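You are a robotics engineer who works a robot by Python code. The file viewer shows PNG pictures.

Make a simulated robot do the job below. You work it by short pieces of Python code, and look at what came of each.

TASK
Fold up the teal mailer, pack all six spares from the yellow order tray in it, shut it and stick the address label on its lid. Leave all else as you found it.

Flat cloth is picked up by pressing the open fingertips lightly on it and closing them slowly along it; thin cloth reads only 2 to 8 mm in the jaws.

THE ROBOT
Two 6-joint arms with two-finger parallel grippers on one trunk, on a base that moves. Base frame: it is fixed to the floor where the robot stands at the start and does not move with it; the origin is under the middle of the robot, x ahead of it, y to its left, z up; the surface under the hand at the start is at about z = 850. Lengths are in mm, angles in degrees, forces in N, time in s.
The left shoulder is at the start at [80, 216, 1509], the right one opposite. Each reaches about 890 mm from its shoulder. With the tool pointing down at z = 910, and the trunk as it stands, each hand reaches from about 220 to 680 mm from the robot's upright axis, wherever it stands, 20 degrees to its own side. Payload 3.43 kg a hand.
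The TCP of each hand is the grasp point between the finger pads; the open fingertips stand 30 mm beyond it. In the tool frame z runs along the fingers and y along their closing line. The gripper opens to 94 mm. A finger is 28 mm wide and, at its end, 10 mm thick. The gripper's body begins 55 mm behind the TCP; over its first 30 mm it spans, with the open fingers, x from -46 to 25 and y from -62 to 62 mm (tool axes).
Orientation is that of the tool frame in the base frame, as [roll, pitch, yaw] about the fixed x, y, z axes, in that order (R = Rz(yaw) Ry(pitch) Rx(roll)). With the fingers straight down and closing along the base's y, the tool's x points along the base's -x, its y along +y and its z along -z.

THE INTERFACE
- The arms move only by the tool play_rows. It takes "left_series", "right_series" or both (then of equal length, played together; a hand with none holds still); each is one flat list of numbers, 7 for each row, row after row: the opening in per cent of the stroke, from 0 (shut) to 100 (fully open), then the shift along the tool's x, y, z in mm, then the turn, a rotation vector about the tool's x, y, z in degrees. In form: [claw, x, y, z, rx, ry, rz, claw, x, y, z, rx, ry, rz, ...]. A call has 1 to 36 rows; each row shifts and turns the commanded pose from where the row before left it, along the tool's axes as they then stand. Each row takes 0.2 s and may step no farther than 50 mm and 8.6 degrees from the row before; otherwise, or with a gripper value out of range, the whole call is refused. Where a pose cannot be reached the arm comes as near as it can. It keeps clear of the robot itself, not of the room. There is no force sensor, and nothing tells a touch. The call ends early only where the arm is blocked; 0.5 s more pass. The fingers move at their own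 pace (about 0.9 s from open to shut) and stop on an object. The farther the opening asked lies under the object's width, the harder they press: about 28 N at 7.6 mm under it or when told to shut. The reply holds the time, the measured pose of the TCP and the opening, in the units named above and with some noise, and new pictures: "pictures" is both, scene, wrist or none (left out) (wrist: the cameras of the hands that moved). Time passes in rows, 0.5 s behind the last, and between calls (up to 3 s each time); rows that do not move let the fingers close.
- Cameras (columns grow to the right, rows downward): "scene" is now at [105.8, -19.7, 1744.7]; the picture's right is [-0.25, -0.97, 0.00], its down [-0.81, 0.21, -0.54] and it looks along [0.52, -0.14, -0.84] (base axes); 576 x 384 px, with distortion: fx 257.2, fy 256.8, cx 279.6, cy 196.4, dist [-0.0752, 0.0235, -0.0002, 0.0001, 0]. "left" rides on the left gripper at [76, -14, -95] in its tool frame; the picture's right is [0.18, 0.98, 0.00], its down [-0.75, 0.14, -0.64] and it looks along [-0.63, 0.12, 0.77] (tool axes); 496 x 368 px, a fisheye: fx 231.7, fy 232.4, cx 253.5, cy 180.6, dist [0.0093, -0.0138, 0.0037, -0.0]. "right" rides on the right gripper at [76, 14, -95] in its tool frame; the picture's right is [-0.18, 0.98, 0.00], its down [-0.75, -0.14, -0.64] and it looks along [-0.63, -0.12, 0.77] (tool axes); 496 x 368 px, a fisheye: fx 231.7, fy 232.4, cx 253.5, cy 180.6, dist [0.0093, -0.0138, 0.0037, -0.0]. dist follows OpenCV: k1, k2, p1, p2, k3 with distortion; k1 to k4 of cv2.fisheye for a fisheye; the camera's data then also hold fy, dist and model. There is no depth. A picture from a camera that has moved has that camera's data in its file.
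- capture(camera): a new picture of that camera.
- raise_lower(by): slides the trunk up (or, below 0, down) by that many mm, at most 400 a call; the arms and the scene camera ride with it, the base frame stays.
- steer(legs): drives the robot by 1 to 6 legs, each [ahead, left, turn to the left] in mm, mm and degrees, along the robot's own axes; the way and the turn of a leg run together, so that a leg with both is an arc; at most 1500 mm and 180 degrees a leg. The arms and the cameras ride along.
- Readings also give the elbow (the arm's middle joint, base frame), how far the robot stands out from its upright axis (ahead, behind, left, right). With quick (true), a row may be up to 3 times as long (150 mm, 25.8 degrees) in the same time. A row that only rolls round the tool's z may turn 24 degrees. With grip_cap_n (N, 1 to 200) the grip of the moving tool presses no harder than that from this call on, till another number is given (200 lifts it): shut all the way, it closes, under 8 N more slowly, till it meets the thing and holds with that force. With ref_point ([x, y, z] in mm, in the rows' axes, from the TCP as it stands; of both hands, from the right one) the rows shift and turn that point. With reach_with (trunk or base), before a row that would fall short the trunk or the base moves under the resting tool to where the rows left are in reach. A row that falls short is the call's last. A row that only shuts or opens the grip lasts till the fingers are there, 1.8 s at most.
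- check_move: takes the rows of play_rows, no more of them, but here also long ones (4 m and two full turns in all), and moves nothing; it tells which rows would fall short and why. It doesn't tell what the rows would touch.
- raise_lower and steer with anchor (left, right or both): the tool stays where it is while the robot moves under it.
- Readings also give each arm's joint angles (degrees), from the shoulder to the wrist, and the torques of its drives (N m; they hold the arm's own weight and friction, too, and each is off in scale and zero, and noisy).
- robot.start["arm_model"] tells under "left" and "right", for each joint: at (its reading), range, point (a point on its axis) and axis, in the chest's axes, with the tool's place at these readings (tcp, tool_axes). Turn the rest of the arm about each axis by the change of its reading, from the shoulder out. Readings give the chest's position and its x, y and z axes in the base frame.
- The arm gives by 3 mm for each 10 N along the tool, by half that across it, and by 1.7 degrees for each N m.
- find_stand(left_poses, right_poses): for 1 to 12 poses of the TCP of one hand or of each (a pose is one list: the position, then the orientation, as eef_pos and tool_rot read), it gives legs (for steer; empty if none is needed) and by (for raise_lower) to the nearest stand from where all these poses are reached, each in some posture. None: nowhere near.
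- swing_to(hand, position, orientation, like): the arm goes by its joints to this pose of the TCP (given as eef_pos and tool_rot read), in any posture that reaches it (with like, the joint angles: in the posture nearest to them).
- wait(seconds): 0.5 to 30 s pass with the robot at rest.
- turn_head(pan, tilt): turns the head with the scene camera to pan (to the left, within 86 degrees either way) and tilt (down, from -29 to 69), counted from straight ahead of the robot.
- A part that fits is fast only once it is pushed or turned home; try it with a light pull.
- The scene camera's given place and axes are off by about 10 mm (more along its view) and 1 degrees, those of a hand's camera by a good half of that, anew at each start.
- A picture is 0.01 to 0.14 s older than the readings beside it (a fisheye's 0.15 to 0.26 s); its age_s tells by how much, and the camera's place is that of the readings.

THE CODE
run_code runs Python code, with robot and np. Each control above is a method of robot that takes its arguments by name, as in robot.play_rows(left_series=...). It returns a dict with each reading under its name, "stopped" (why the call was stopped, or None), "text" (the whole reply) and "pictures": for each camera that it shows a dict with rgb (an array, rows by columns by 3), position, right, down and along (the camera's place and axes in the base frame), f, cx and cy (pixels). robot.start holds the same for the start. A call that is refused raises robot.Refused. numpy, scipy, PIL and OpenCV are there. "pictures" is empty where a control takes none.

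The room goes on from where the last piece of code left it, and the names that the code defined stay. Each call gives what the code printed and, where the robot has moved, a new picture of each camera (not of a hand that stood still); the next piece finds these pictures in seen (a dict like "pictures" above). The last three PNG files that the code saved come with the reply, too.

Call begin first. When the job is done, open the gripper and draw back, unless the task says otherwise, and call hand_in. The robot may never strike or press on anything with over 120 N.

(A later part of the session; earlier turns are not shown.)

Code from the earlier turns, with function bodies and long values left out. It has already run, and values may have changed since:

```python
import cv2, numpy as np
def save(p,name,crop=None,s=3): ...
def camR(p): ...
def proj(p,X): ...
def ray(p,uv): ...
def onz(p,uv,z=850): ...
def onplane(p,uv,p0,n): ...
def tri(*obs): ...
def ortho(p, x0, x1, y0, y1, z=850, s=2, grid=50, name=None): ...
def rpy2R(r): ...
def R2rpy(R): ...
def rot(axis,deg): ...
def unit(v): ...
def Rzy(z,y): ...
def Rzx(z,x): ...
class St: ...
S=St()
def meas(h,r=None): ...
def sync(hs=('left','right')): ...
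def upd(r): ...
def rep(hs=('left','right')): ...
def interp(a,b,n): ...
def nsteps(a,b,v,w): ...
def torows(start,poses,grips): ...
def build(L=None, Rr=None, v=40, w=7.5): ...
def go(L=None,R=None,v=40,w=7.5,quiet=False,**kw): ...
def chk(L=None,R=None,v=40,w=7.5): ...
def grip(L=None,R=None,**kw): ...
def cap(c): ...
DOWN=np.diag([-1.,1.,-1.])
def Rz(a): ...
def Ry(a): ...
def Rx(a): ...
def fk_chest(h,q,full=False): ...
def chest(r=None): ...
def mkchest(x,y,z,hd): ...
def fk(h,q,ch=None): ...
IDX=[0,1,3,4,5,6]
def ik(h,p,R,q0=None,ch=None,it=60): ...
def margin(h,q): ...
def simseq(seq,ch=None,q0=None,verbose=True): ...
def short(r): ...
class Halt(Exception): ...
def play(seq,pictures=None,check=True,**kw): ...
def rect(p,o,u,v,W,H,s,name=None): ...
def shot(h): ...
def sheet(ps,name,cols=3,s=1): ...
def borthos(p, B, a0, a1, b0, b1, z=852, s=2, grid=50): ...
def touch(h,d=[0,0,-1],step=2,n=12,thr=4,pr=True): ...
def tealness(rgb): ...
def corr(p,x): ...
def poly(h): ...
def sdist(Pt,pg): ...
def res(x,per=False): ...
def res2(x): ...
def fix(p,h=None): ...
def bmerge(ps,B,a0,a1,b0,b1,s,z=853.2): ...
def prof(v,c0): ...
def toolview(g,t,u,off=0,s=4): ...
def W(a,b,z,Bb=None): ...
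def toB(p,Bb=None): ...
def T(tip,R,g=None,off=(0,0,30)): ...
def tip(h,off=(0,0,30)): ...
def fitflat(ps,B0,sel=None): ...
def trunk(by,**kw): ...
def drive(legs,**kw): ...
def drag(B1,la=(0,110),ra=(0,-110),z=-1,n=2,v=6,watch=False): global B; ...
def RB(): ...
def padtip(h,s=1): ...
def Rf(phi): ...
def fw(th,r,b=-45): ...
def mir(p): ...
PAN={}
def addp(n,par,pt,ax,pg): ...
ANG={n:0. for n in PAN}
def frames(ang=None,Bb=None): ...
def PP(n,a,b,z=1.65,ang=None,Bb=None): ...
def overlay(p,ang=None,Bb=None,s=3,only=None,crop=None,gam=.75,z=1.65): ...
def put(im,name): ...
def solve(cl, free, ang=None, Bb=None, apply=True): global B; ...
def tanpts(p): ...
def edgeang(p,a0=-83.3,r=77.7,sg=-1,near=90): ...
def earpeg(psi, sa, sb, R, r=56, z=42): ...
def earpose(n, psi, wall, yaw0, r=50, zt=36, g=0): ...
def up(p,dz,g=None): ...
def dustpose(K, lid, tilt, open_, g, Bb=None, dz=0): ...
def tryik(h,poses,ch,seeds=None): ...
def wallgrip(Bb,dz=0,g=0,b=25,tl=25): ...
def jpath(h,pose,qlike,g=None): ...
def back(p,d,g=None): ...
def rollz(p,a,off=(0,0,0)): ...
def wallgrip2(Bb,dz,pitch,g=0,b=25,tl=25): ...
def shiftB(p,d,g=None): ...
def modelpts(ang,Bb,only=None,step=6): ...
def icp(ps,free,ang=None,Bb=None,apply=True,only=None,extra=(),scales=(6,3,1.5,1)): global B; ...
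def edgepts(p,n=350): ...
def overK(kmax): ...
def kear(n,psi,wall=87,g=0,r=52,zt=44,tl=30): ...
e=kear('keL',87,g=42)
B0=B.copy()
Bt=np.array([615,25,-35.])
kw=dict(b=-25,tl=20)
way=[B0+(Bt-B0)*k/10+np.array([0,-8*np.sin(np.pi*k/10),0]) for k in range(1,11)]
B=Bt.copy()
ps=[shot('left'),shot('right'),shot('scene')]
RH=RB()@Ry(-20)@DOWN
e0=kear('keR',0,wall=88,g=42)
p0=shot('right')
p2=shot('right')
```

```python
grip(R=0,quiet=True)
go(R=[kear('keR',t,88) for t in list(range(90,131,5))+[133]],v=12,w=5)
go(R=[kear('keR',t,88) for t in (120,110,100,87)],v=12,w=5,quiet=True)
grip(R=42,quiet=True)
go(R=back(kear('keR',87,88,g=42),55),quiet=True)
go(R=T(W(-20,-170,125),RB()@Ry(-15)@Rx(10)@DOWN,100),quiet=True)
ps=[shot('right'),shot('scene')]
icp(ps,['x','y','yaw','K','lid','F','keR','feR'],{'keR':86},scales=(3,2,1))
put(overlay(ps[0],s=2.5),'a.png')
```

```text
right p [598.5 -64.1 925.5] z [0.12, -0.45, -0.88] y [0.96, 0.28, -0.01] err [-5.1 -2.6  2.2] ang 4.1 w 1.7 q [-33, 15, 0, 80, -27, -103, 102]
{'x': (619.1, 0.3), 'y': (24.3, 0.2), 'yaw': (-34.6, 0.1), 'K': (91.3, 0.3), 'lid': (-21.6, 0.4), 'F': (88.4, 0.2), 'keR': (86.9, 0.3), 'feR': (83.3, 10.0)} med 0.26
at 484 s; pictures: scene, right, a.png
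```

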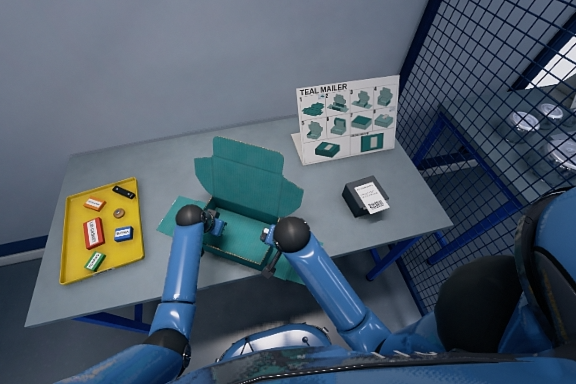

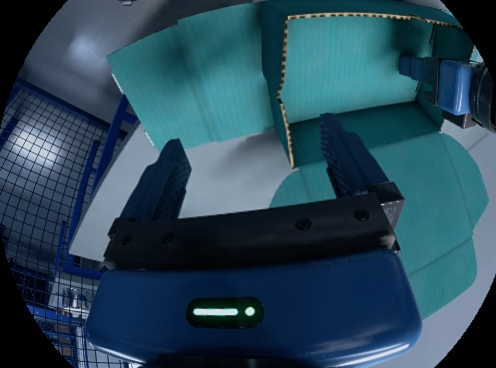

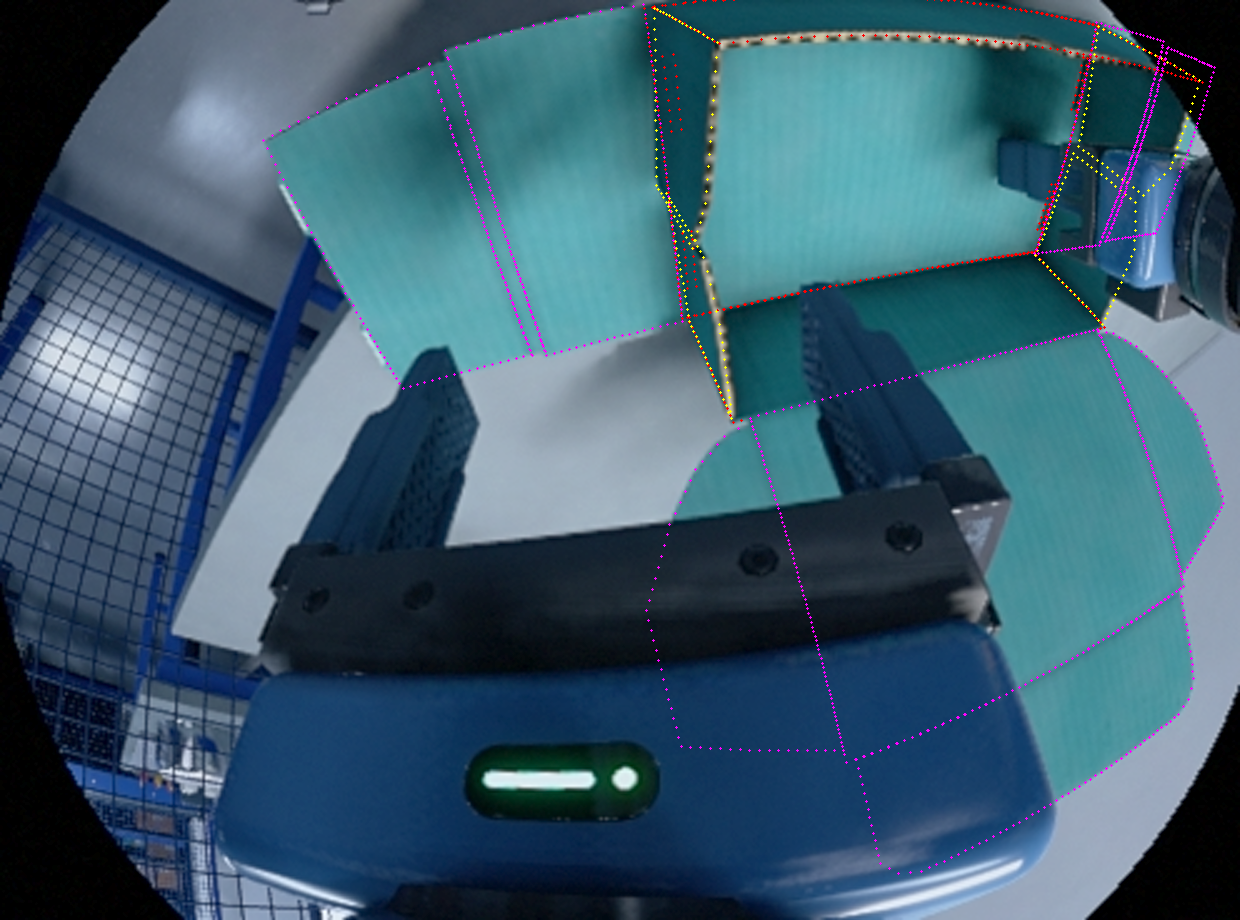

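```python
print('table edge',onz(fix(ps[0]),np.array([(178,630),(260,450),(352,318)])/2.5,850))
src7=r'''
def handpts(p,R,w,h,q=None):
    # sample points (x,y,z,radius) in tool frame -> base
    o=[]
    for s in (1,-1):
        for z in (27,15,0,-15,-30,-45):
            for x in (-9,0,9): o.append((x,s*(w/2+(5 if z>0 else 7)),z,5 if z>0 else 7))
        for x in (-9,9):
            for z in (-52,-65): o.append((x,s*(w/2+8),z,7))
    for x in (-17,0,17):
        for y in np.linspace(-42,42,7):
            for z in (-63,-80,-97): o.append((x,y,z,8))
    for y in (-10,10):
        for z in (-63,-80): o.append((-38,y,z,8))
    o+=[(0,0,-120,33),(0,0,-145,33),(0,0,-175,38),(0,0,-205,52)]
    yy=-14 if h=='left' else 14
    o+=[(82,yy,-100,20),(55,yy*.7,-112,7),(40,yy*.5,-116,7),(60,yy*.7,-128,6)]
    o=np.array(o,float);P_=np.c_[p+o[:,:3]@R.T,o[:,3]]
    if q is not None:
        pts=fk(h,q)[2];P_=np.r_[P_,[np.r_[pts[5]+(pts[3]-pts[5])*t,48] for t in np.linspace(.15,1,7)]]
    return P_
def hh(A,Bq): return (np.linalg.norm(A[:,None,:3]-Bq[None,:,:3],axis=2)-A[:,None,3]-Bq[None,:,3]).min()
def boxclear(A,ang=None,Bb=None,skip=(),body=False):
    fr=frames(ang,Bb);out={}
    if body: A=A[36+8:]
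    for n,(par,pt,ax,pg) in PAN.items():
        if n in skip: continue
        R,t=fr[n];L=(A[:,:3]-t)@R
        d=np.array([-cv2.pointPolygonTest(pg.astype(np.float32),(float(a),float(b)),True) for a,b,c in L]).clip(0)
        out[n]=(np.hypot(d,np.abs(L[:,2]-1.65))-1.65-A[:,3]).min()
    k=min(out,key=out.get);return k,round(float(out[k]),1)
def clear(h,poses,angs=None,skip=(),other=None,q0=None,ch=None):
    o='left' if h=='right' else 'right'
    O=handpts(*meas(o),S.last[o+'_grip_width'],o,S.last[o+'_joint angles']) if other is None else other
    q=q0
    for i,(p,R,g) in enumerate(poses):
        q,e=ik(h,p,R,q,ch);A=handpts(p,R,.94*(S.grip[h] if g is None else g),h,q)
        print(i,'ik %.0f'%e,np.round(q).astype(int)[IDX].tolist(),'hand %.0f'%hh(A,O),'box',boxclear(A,angs[i] if angs else None,skip=skip),'minz %.0f'%(A[:,2]-A[:,3]-850).min())
def sideR(n,phi):
    sb=1 if n=='L' else -1
    return RB()@Rx(-sb*phi)@DOWN
def sideplan(n,a=-20,r=48):
    sb=1 if n=='L' else -1;out=[];angs=[]
    def A(ts,u): return {'s'+n:ts,'p'+n:u/2,'i'+n:u/2}
    def I(ang,r): return PP('i'+n,a,sb*(212.5+r),0,ang)
    for ts,u in ((-4,0),(0,0),(6,4),(14,9),(24,13)):
        ang=A(ts,u);out.append(T(I(ang,75),sideR(n,52),100,(0,-sb*57,30-19)));angs.append(ang)
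    for ts,u,rr in ((36,15,55),(48,18,53),(60,21,51),(72,24,50),(82,26,r),(90,30,r)):
        ang=A(ts,u);out.append(T(I(ang,rr),sideR(n,54),100,(0,-sb*56,29)));angs.append(ang)
    for u in (45,60):
        ang=A(90,u);out.append(T(I(ang,r),sideR(n,54),100,(0,-sb*47,30)));angs.append(ang)
    for u in (75,90,105,120,135,150,162,172,180):
        ang=A(90,u);P2=I(ang,r);P1=PP('s'+n,a,sb*(205-r),0,ang);d=toB(P2)-toB(P1);w=np.linalg.norm(d)
        phi=np.degrees(np.arctan2(d[2],abs(d[1])));out.append(T((P1+P2)/2,sideR(n,phi),w/.94));angs.append(ang)
    return out,angs
'''
open('h7.py','w').write(src7); exec(src7)
SP,SA=sideplan('R')
print([round(p[2]) for p in SP])
sc,qs=tryik('right',SP,chest());print(sc)
clear('right',SP,SA,skip=('sR','pR','iR'),q0=qs[0] if qs else None)
```

```text
table edge [[ 469.6 -728.   850. ]
 [ 468.4 -357.5  850. ]
 [ 474.  -230.5  850. ]]
[100, 100, 100, 100, 100, 100, 100, 100, 100, 100, 100, 100, 100, 91, 83, 73, 62, 50, 38, 27, 19, 11]
(22, np.float64(14.265760669295261))
0 ik 0 [52, -17, 82, 49, -87, -30] hand 282 box ('feR', 140.1) minz -112
1 ik 0 [52, -18, 85, 49, -88, -29] hand 279 box ('feR', 138.5) minz -101
2 ik 0 [51, -20, 90, 49, -90, -25] hand 274 box ('feR', 135.6) minz -79
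3 ik 0 [50, -22, 97, 50, -92, -20] hand 271 box ('feR', 128.9) minz -50
4 ik 0 [46, -24, 104, 51, -92, -14] hand 272 box ('feR', 115.1) minz -20
5 ik 0 [41, -25, 108, 54, -91, -9] hand 250 box ('feR', 98.3) minz 2
6 ik 0 [33, -26, 112, 54, -86, -2] hand 225 box ('feR', 80.2) minz 21
7 ik 0 [25, -26, 114, 54, -81, 5] hand 197 box ('feR', 63.8) minz 34
8 ik 0 [16, -25, 115, 52, -75, 11] hand 167 box ('feR', 52.5) minz 41
9 ik 0 [10, -23, 114, 51, -71, 16] hand 143 box ('feR', 47.8) minz 40
10 ik 0 [5, -22, 112, 50, -67, 19] hand 122 box ('feR', 28.1) minz 37
11 ik 0 [2, -20, 111, 49, -64, 22] hand 107 box ('feR', 12.6) minz 37
12 ik 0 [0, -19, 109, 49, -62, 22] hand 98 box ('feR', 3.9) minz 27
13 ik 0 [-2, -18, 107, 46, -61, 24] hand 92 box ('feR', -5.1) minz 23
14 ik 0 [-6, -16, 109, 36, -64, 34] hand 88 box ('feR', -4.9) minz 24
15 ik 0 [-10, -14, 110, 27, -70, 41] hand 89 box ('feR', -4.7) minz 25
16 ik 0 [-13, -11, 109, 20, -76, 47] hand 95 box ('feR', -4.7) minz 25
17 ik 0 [-16, -8, 108, 14, -82, 51] hand 104 box ('feR', -4.8) minz 26
18 ik 0 [-19, -5, 106, 9, -88, 55] hand 108 box ('feR', -4.9) minz 27
19 ik 0 [-21, -3, 104, 5, -93, 57] hand 102 box ('feR', -5.1) minz 28
20 ik 0 [-23, 0, 101, 2, -98, 58] hand 97 box ('feR', -5.3) minz 28
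21 ik 0 [-24, 1, 99, 0, -101, 59] hand 94 box ('feR', -5.6) minz 28
at 484 s; pictures: none, as the robot has not moved
```

```python
pre=[shiftB(SP[0],[0,-20,150]),shiftB(SP[0],[0,-38,50]),shiftB(SP[0],[0,-34,0]),SP[0]]
r_=chk(R=pre+SP[:6])
```

```text
right hand would fall short: row 4, 5, 6, 7, 8, 9, 10, 11 (row 4: the arm would meet the robot's body; short by 21.0 mm and 5.0 degrees; the last pose is in reach with the trunk moved by -650.0 mm; with reach_with the robot looks for a place from which the rows are in reach)
at 484 s; pictures: scene
```

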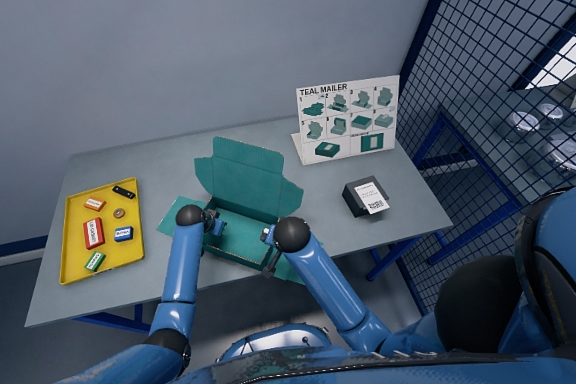

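```python
go(L=T(W(5,66,22),RH,0),quiet=True)
drive([[-80,-50,0]],anchor='both')
go(L=T(W(5,66,20),RH,0),quiet=True)
r_=chk(R=pre+SP[:6])
r_=chk(R=SP[5:])
```

```text
base [38.8, -50.7, 0.5] None
right hand would fall short: row 6, 7, 8, 9 (row 6: the arm would meet the robot's body; short by 14.0 mm and 3.0 degrees; another posture of the arm reaches the last pose; with reach_with the robot looks for a place from which the rows are in reach)
every row is in reach
at 488 s; pictures: scene, left
```

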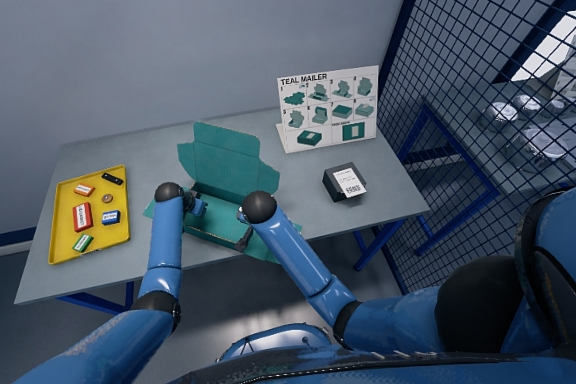

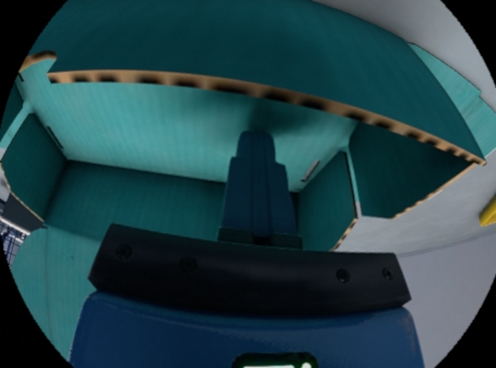

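```python
clear('right',pre+SP[1:6],skip=('sR','pR','iR'))
print(S.last['left_joint angles'])
```

```text
0 ik 0 [32, -20, 113, 52, -89, 4] hand 308 box ('dR', 157.3) minz 38
1 ik 0 [36, -17, 92, 53, -82, -13] hand 335 box ('feR', 174.4) minz -62
2 ik 0 [35, -13, 79, 54, -76, -20] hand 342 box ('feR', 173.3) minz -112
3 ik 0 [27, -13, 78, 57, -69, -15] hand 314 box ('feR', 140.1) minz -112
4 ik 0 [27, -14, 81, 56, -71, -14] hand 310 box ('feR', 138.5) minz -101
5 ik 0 [27, -15, 87, 55, -73, -10] hand 301 box ('feR', 135.6) minz -79
6 ik 0 [25, -17, 94, 54, -74, -4] hand 288 box ('feR', 128.9) minz -50
7 ik 0 [22, -18, 100, 53, -75, 2] hand 269 box ('feR', 115.1) minz -20
8 ik 0 [18, -18, 103, 54, -74, 7] hand 247 box ('feR', 98.3) minz 2
[-5.5, 20.6, 0.0, 69.6, 9.9, -72.9, -30.9]
at 488 s; pictures: none, as the robot has not moved
```

```python
drive([[-45,-40,0]],anchor='both')
go(L=T(W(5,66,20),RH,0),quiet=True)
pre=[shiftB(SP[0],[0,-20,150]),shiftB(SP[0],[0,-32,50]),shiftB(SP[0],[0,-30,0]),SP[0]]
r_=chk(R=pre+SP[:6])
print(simseq(build(R=pre+SP)),simseq(build(L=T(W(5,66,-2),RH,0))))
```

```text
base [-8.7, -93.0, 0.5] None
every row is in reach
Traceback (most recent call last):
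  File "code70", line 6, in <module>
    print(simseq(build(R=pre+SP)),simseq(build(L=T(W(5,66,-2),RH,0))))
                 ~~~~~^^^^^^^^^^
TypeError: build() got an unexpected keyword argument 'R'. Did you mean 'Rr'?
at 491 s; pictures: scene
```

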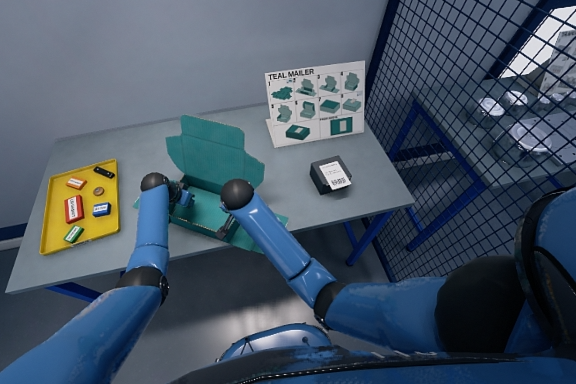

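```python
print(simseq(build(None,pre+SP)))
go(L=T(W(5,66,-1),RH,0),v=5)
go(R=pre[:3],quiet=True)
go(R=SP[0],v=8)
p0=shot('right')
go(R=SP[1:6],v=10)
p1=shot('right')
sheet([overlay(p0,s=1.6),overlay(p1,SA[5],s=1.6)],'b.png',2)
```

```text
True
left p [654.8  83.7 885.1] z [0.29, -0.19, -0.94] y [0.57, 0.82, 0.01] err [2.5 2.  7.9] ang 0.4 w 0.0 q [-1, 31, 0, 51, 12, -65, -38]
right p [ 413.3 -234.7  801.6] z [0.45, 0.64, -0.62] y [0.35, 0.51, 0.79] err [-1.6  1.9  0.8] ang 0.3 w 94.1 q [14, -9, 0, 74, 59, -60, -8]
right p [ 438.7 -200.3  916.5] z [0.46, 0.67, -0.59] y [0.33, 0.48, 0.81] err [-0.4  1.2  1.2] ang 0.2 w 94.0 q [7, -12, 0, 99, 52, -65, 15]
at 501 s; pictures: scene, right, left, b.png
```

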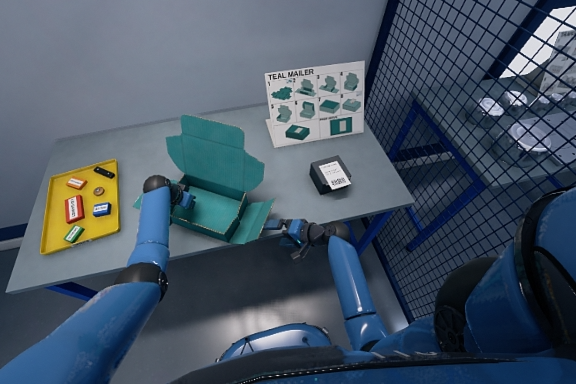

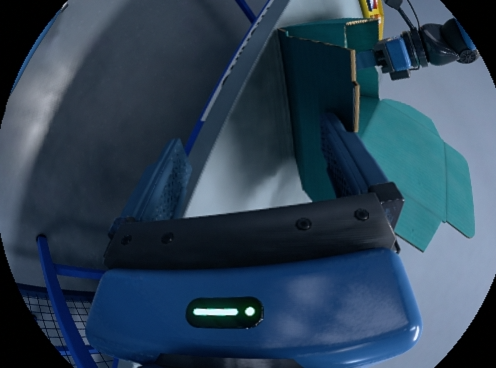

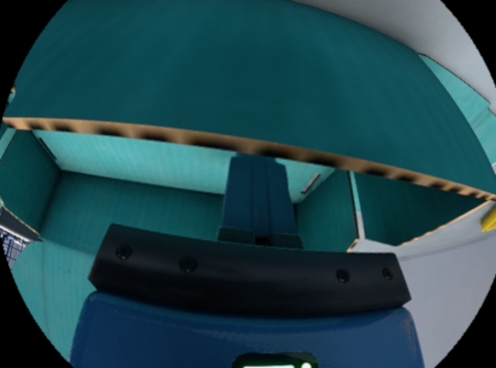

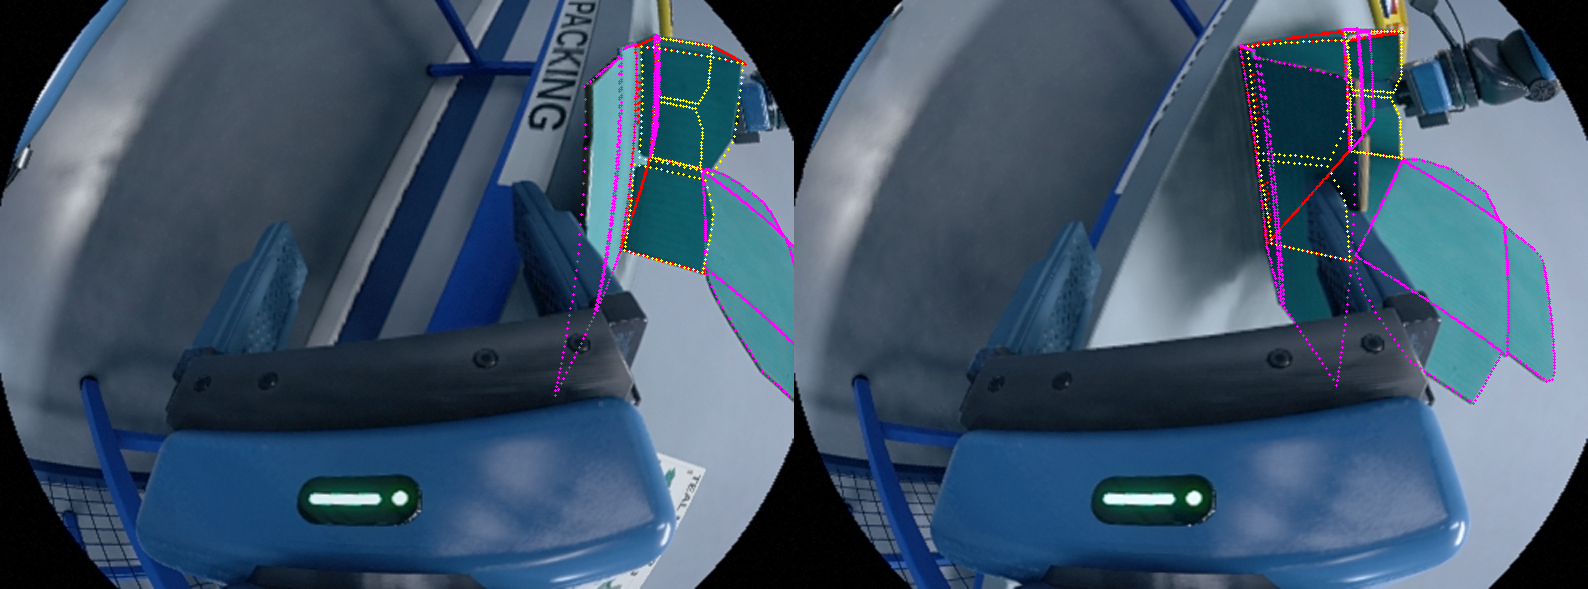

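```python
go(R=SP[6:11],v=10);print(S.last['right_joint torques'])
p0=shot('right')
go(R=SP[11:14],v=8);print(S.last['right_joint torques'])
p1=shot('right')
sheet([overlay(p0,SA[10],s=1.6),overlay(p1,SA[13],s=1.6)],'b.png',2);save(p1,'a.png',None,2.5)
```

```text
right p [509.7 -93.5 949.2] z [0.46, 0.66, -0.59] y [0.33, 0.48, 0.81] err [-2.   2.7 -0.5] ang 0.2 w 93.7 q [-12, -1, 0, 94, 42, -56, 35]
[-0.41, 11.92, -0.89, 6.44, 1.02, 0.86, -0.06]
right p [529.7 -68.7 932.4] z [0.45, 0.66, -0.61] y [0.34, 0.5, 0.8] err [-0.5  0.8 -0.2] ang 0.3 w 86.1 q [-15, 4, 0, 86, 40, -52, 36]
[0.47, 11.24, -1.31, 6.29, 0.26, 0.69, -0.01]
at 507 s; pictures: scene, right, b.png, a.png
```

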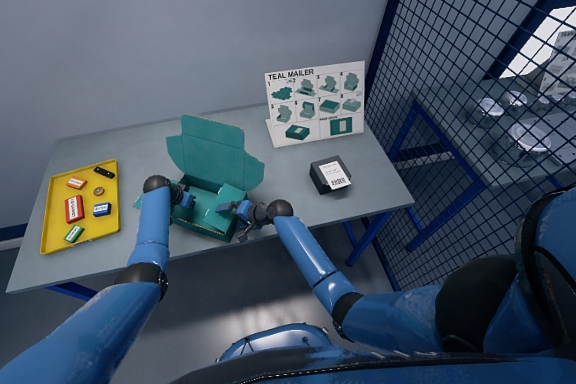

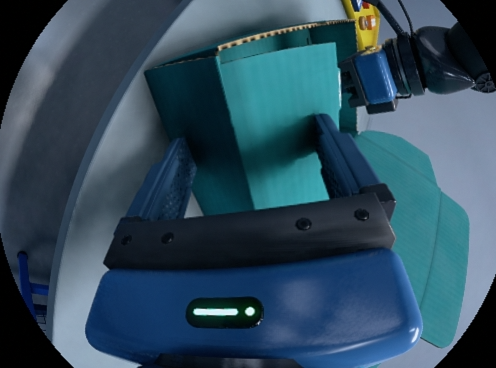

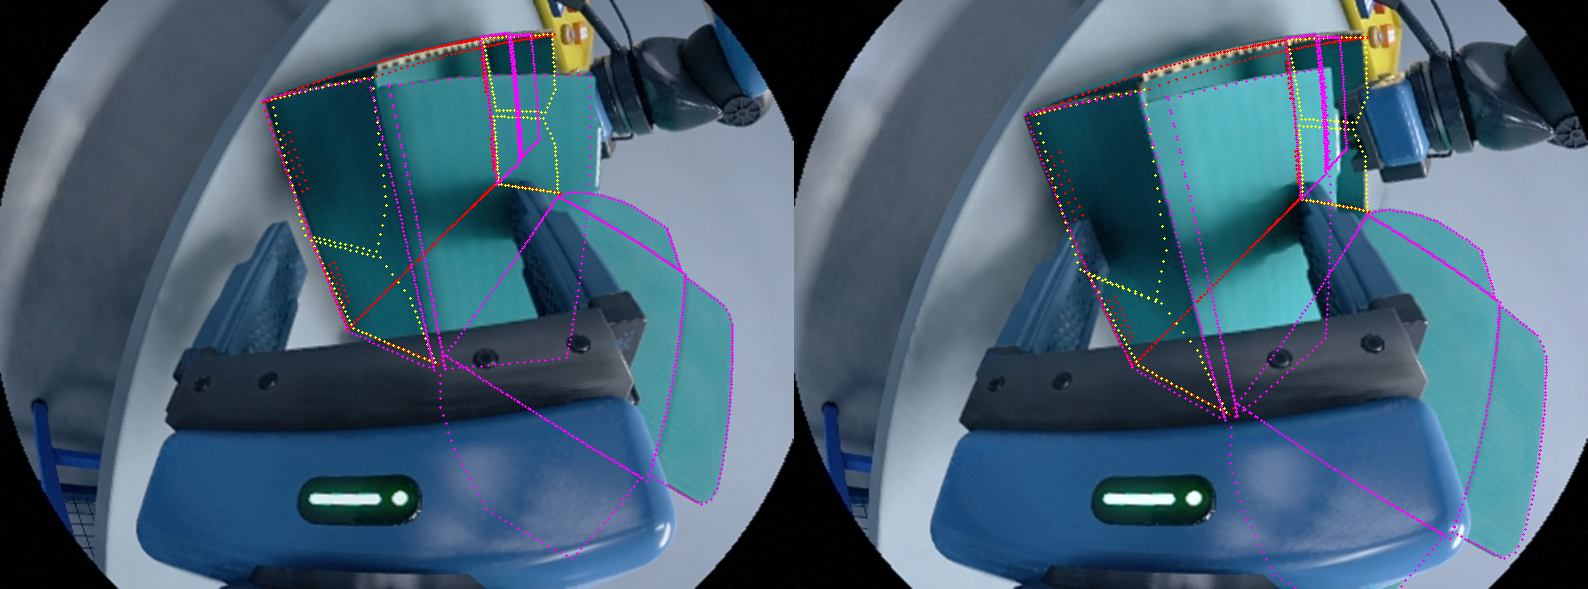

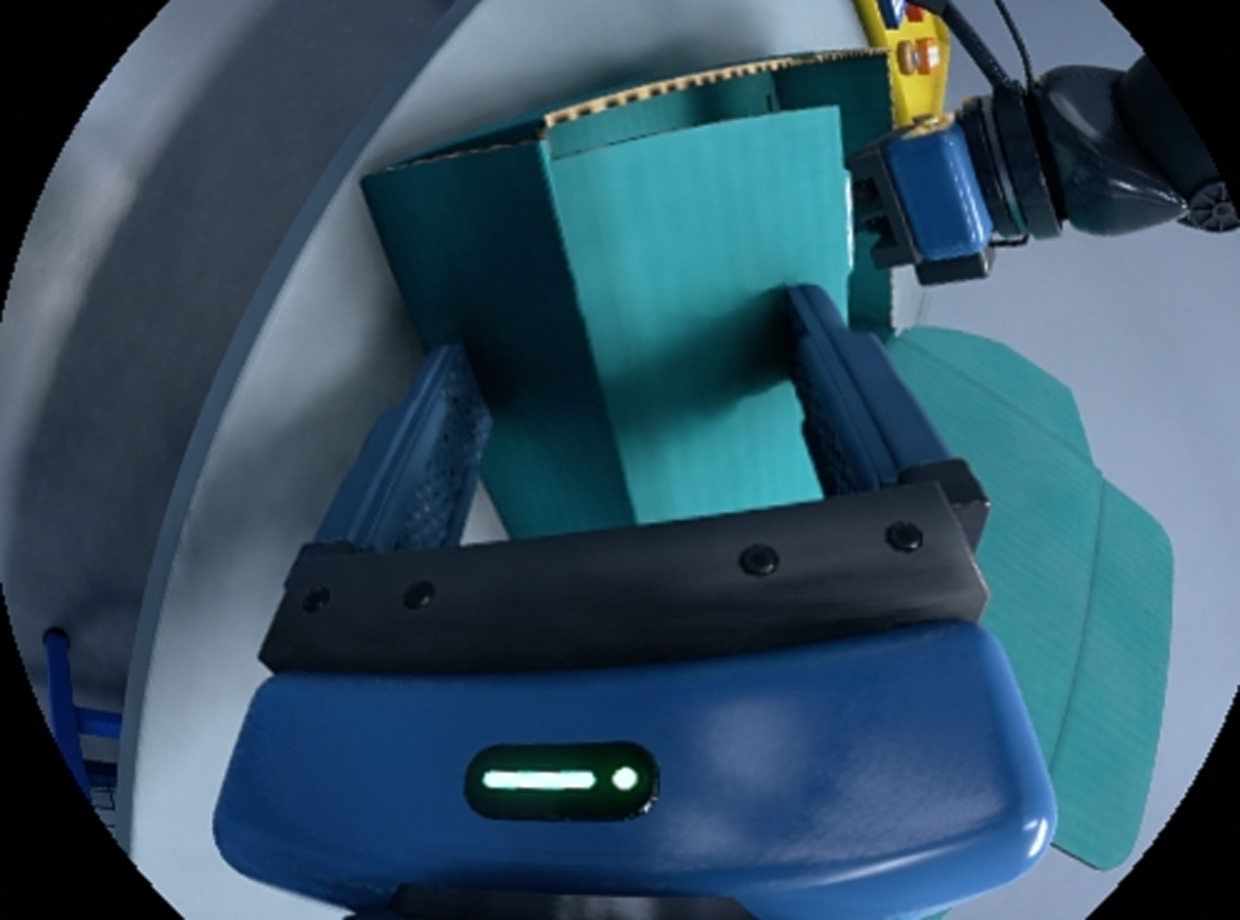

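```python
def dense(poses,start,k=3):
    out=[];a=start
    for b in poses:
        for j,(p,R) in enumerate(interp(a[:2],b[:2],k)): out.append((p,R,a[2]+(b[2]-a[2])*(j+1)/k))
        a=b
    return out
def cur(h): return (*S.cmd[h],S.grip[h])
go(R=dense(SP[14:17],cur('right')));print(S.last['right_joint torques'])
p0=shot('right')
go(R=dense(SP[17:19],cur('right')));print(S.last['right_joint torques'])
p1=shot('right')
sheet([overlay(p0,SA[16],s=1.6,only=['sR','pR','iR','F','K']),overlay(p1,SA[18],s=1.6,only=['sR','pR','iR','F','K'])],'b.png',2);save(p1,'a.png',None,2.5)
```

```text
right p [534.7 -61.9 921.4] z [0.29, 0.41, -0.87] y [0.49, 0.71, 0.5] err [0.  1.  0.5] ang 0.3 w 58.0 q [-21, 12, 0, 83, 17, -70, 54]
[0.46, 14.11, -1.31, 5.31, 0.12, 0.53, 0.03]
right p [533.1 -61.9 916.1] z [0.15, 0.21, -0.97] y [0.55, 0.79, 0.26] err [-1.1  1.7  2.2] ang 0.3 w 35.9 q [-25, 19, 0, 75, 8, -82, 59]
[1.14, 13.44, -0.71, 4.9, -0.03, -0.02, 0.02]
at 512 s; pictures: scene, right, b.png, a.png
```

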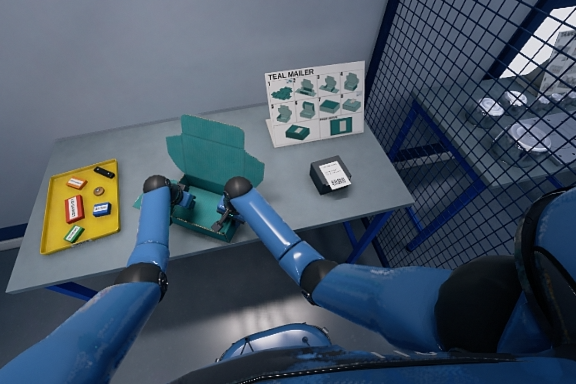

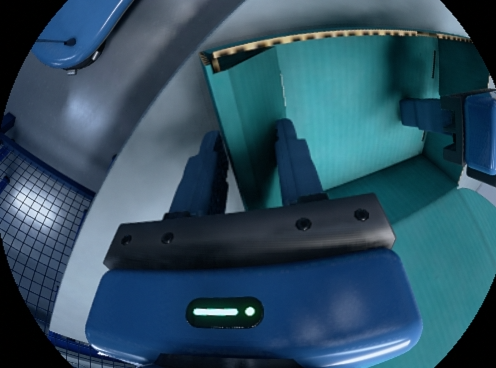

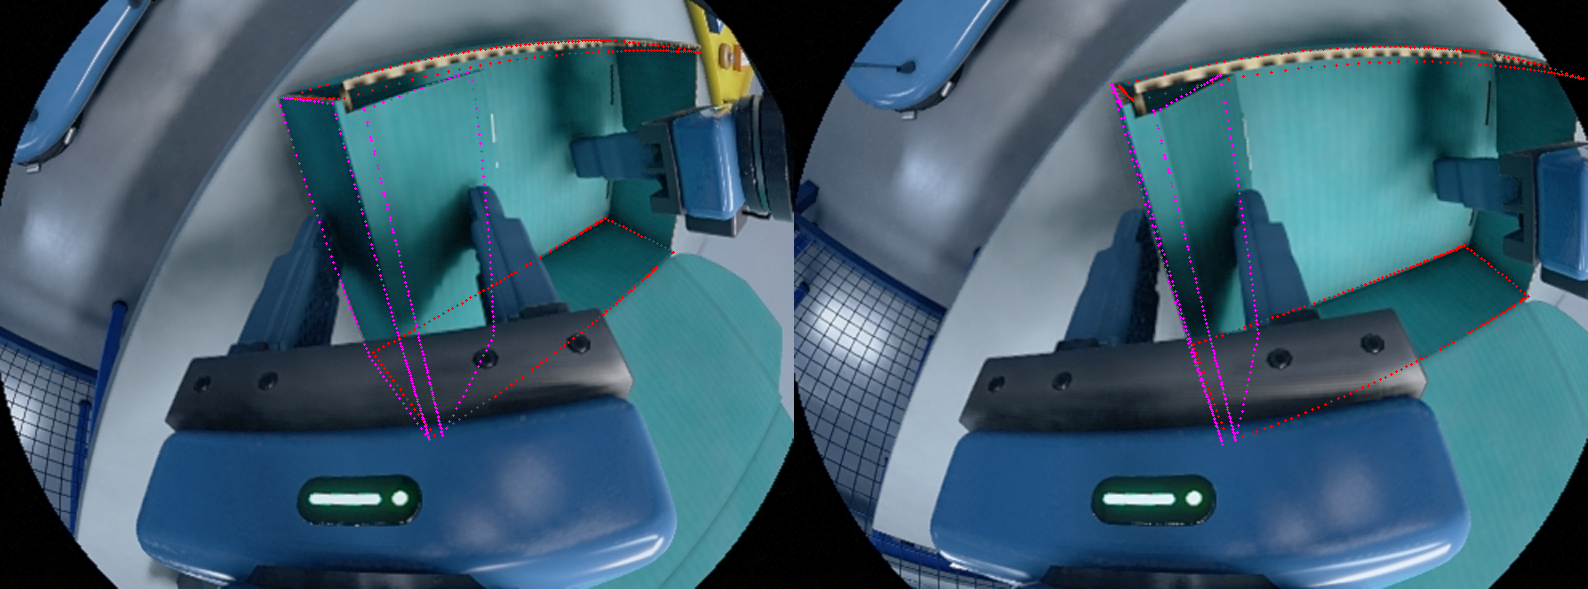

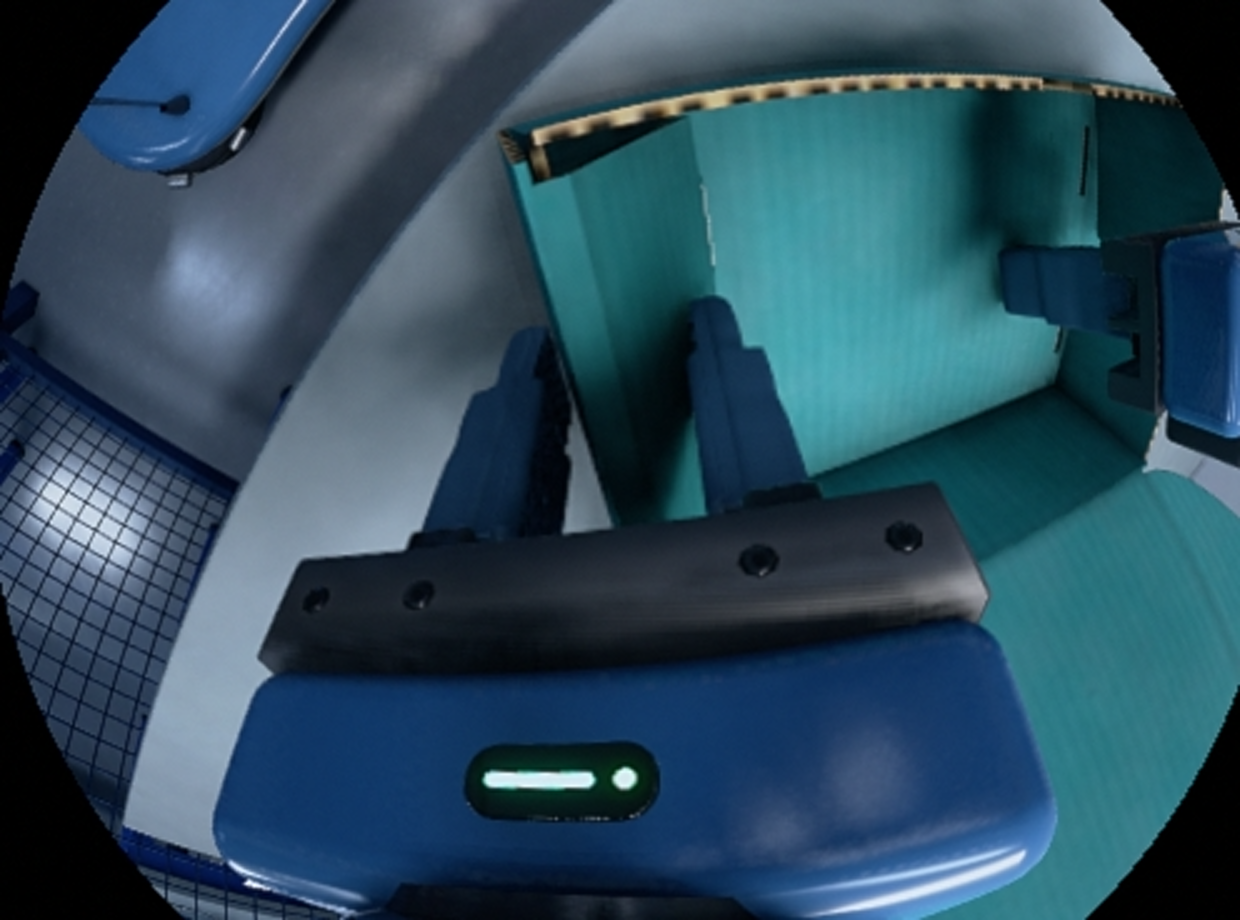

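```python
go(R=dense(SP[19:],cur('right')));print(S.last['right_joint torques'])
p0=shot('right')
grip(R=0)
p1=shot('right')
sheet([p0,p1],'b.png',2,1.6)
```

```text
right p [533.4 -61.5 912.5] z [0.03, 0.04, -1.0] y [0.56, 0.82, 0.05] err [1.5 5.4 2.2] ang 2.6 w 23.9 q [-27, 26, 0, 65, 1, -89, 62]
[1.5, 10.83, -0.89, 2.04, -1.28, -2.24, 0.04]
right p [533.4 -61.6 912.5] z [0.03, 0.04, -1.0] y [0.56, 0.82, 0.05] err [1.5 5.3 2.2] ang 2.6 w 23.8 q [-27, 26, 0, 65, 1, -89, 62]
at 515 s; pictures: scene, right, b.png
```

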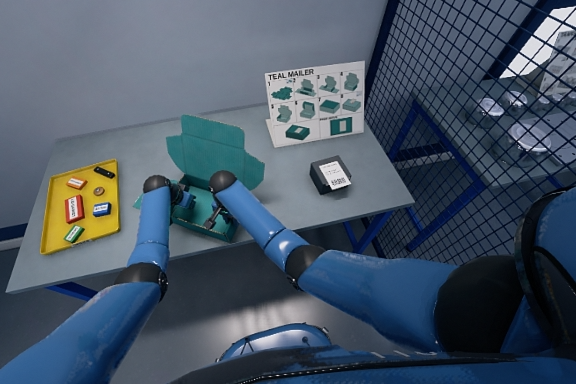

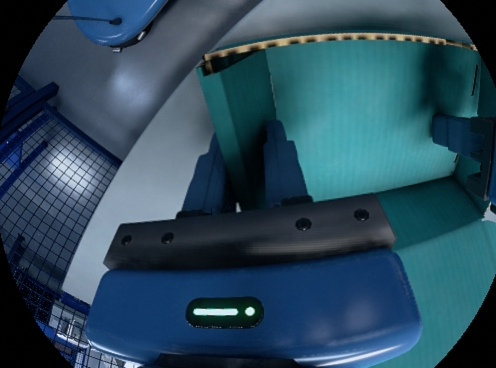

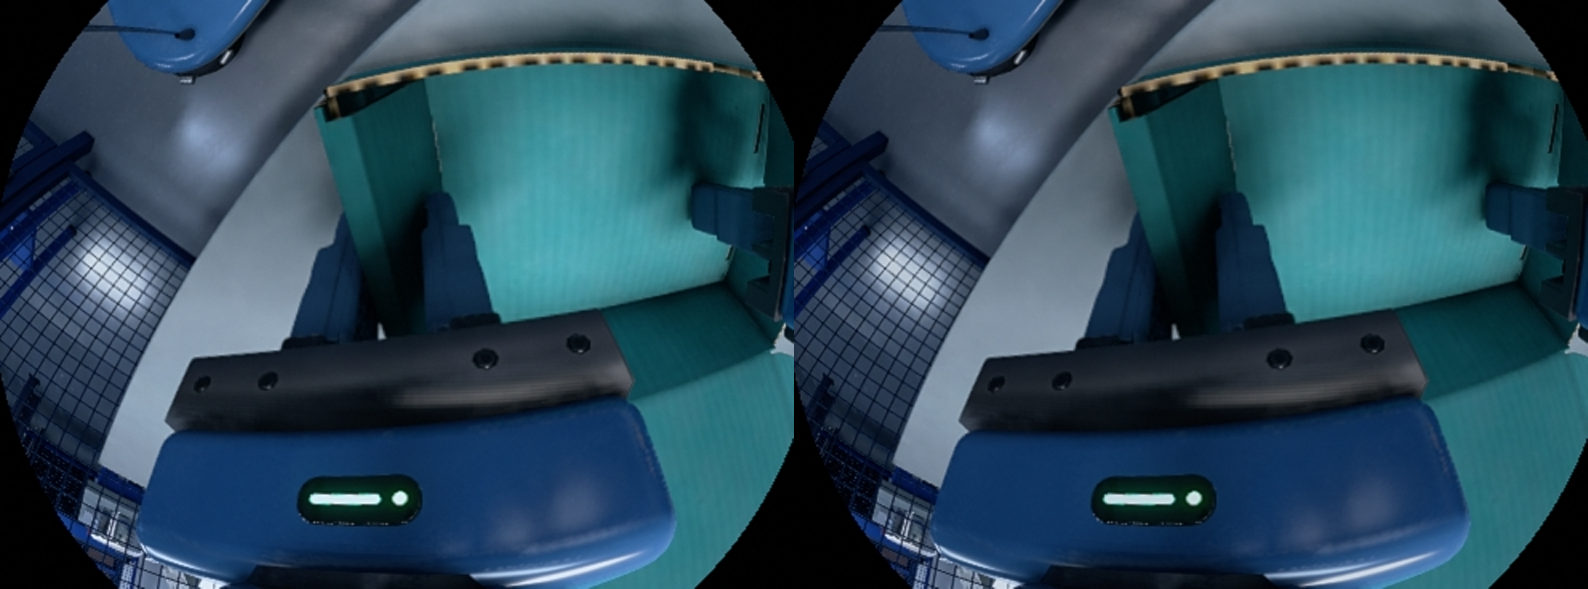

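```python
print(toB(tip('right')),toB(S.cmd['right'][0]+S.cmd['right'][1]@[0,0,30]))
go(R=shiftB(cur('right'),[0,6,1]),v=3);print(toB(tip('right')),S.last['right_joint torques'])
p1=shot('right')
im=overlay(p1,{'sR':90,'pR':90,'iR':74,'F':86.5},s=8,only=['sR','pR','iR','F','bot'],crop=(180,30,320,150),gam=.55)
im2=overlay(p1,s=8,only=[],crop=(180,30,320,150),gam=.55)
put(im,'a.png');put(im2,'b.png')
```

```text
[ -21.7 -118.    32.5] [ -20.  -124.6   30.3]
right p [533.6 -61.3 912.6] z [0.02, 0.03, -1.0] y [0.56, 0.82, 0.04] err [-1.7  0.6  1.3] ang 2.1 w 23.5 q [-27, 27, 0, 64, 1, -89, 62]
[ -21.7 -117.9   32.6] [-0.04, 15.66, -0.81, 3.15, -0.3, 0.12, -0.03]
at 517 s; pictures: scene, a.png, b.png
```

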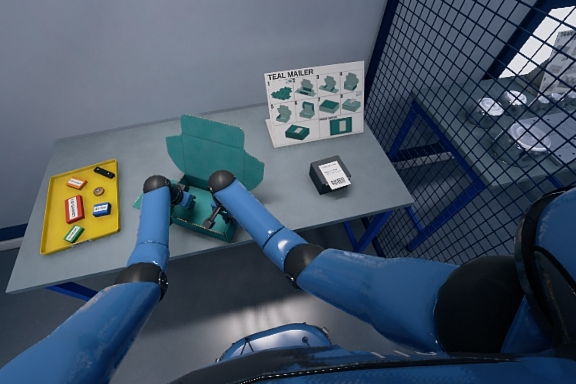

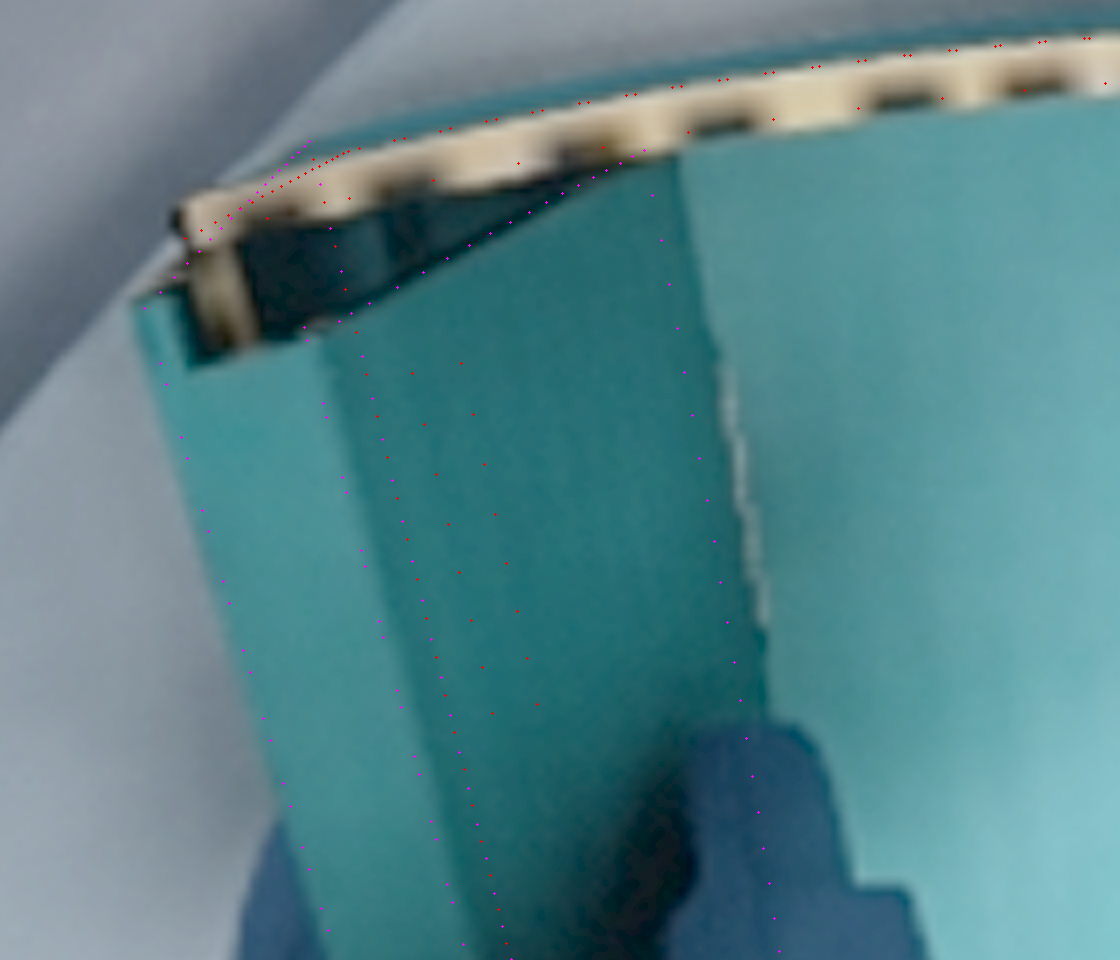

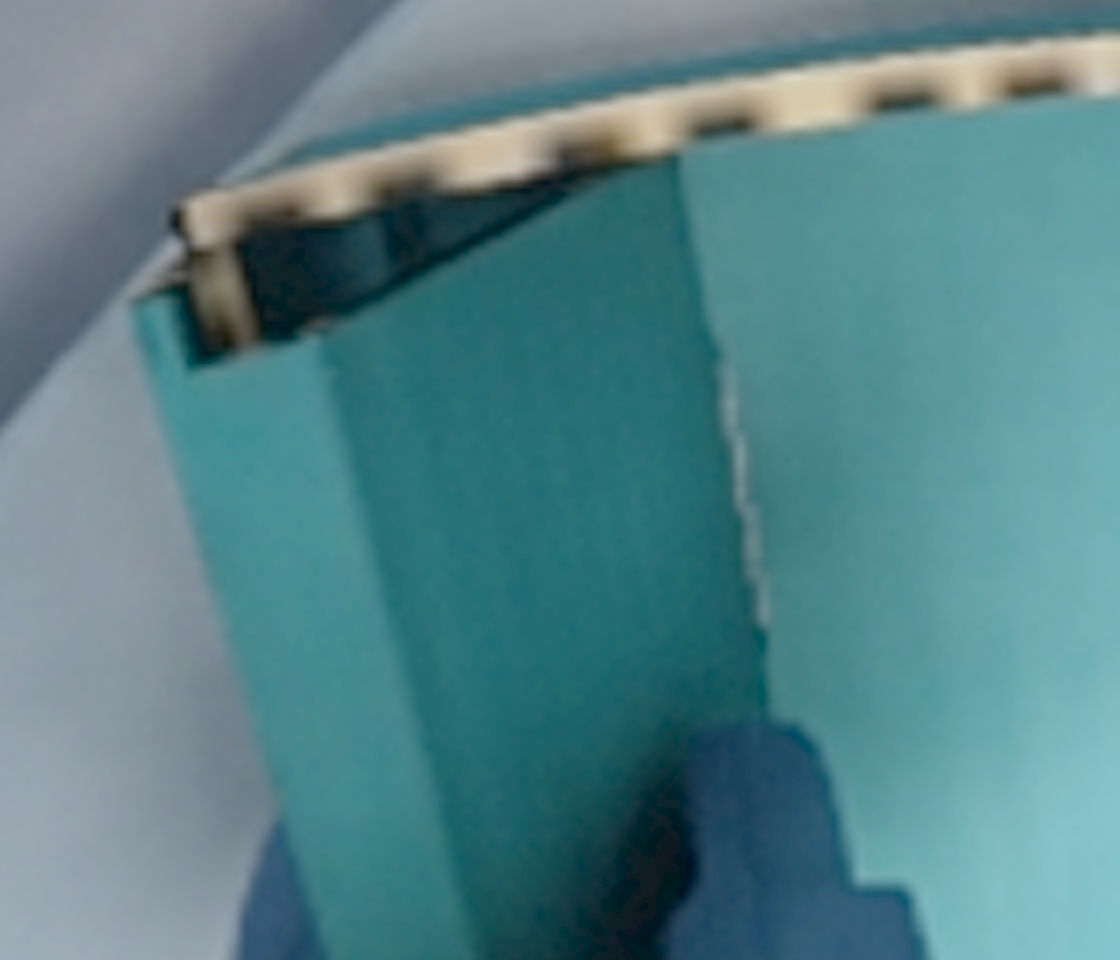

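```python
R0=sideR('R',0)
def sq(w,z,g=None,a=-20,n='R',ob=130.2):
    sb=1 if n=='L' else -1
    return T(W(a,sb*(ob-w/2),z),sideR(n,0),w/.94 if g is None else g)
go(R=dense([sq(34,32),sq(44,30)],cur('right')),quiet=True)
go(R=[sq(44,9)],v=5)
p0=shot('right')
go(R=dense([sq(36,8),sq(30,8)],cur('right')))
go(R=sq(28,8,0),v=2);grip(R=0);print(S.last['right_joint torques'],toB(tip('right')))
p1=shot('right')
sheet([overlay(p,s=4,only=[],crop=(160,20,360,220),gam=.6) for p in (p0,p1)],'b.png',2)
```

```text
right p [540.3 -53.5 888.6] z [-0.0, 0.0, -1.0] y [0.56, 0.83, -0.0] err [-0.9 -0.1 -0.4] ang 0.3 w 44.6 q [-28, 31, 0, 53, 0, -84, 63]
right p [536.5 -56.1 886.8] z [0.01, 0.01, -1.0] y [0.56, 0.83, 0.01] err [-0.7  3.1 -1.2] ang 0.7 w 32.6 q [-28, 30, 0, 56, 0, -84, 62]
right p [534.7 -58.1 888.6] z [0.01, 0.02, -1.0] y [0.57, 0.82, 0.02] err [-2.   1.9  0.6] ang 1.4 w 25.1 q [-28, 29, 0, 57, 1, -84, 62]
right p [533.9 -59.3 889.4] z [0.01, 0.02, -1.0] y [0.57, 0.82, 0.02] err [-2.8  0.7  1.4] ang 1.4 w 23.2 q [-27, 28, 0, 57, 1, -85, 62]
[-0.37, 20.5, -0.98, 5.78, 0.07, 0.48, 0.0] [ -22.7 -116.5    9.4]
at 524 s; pictures: scene, right, b.png
```

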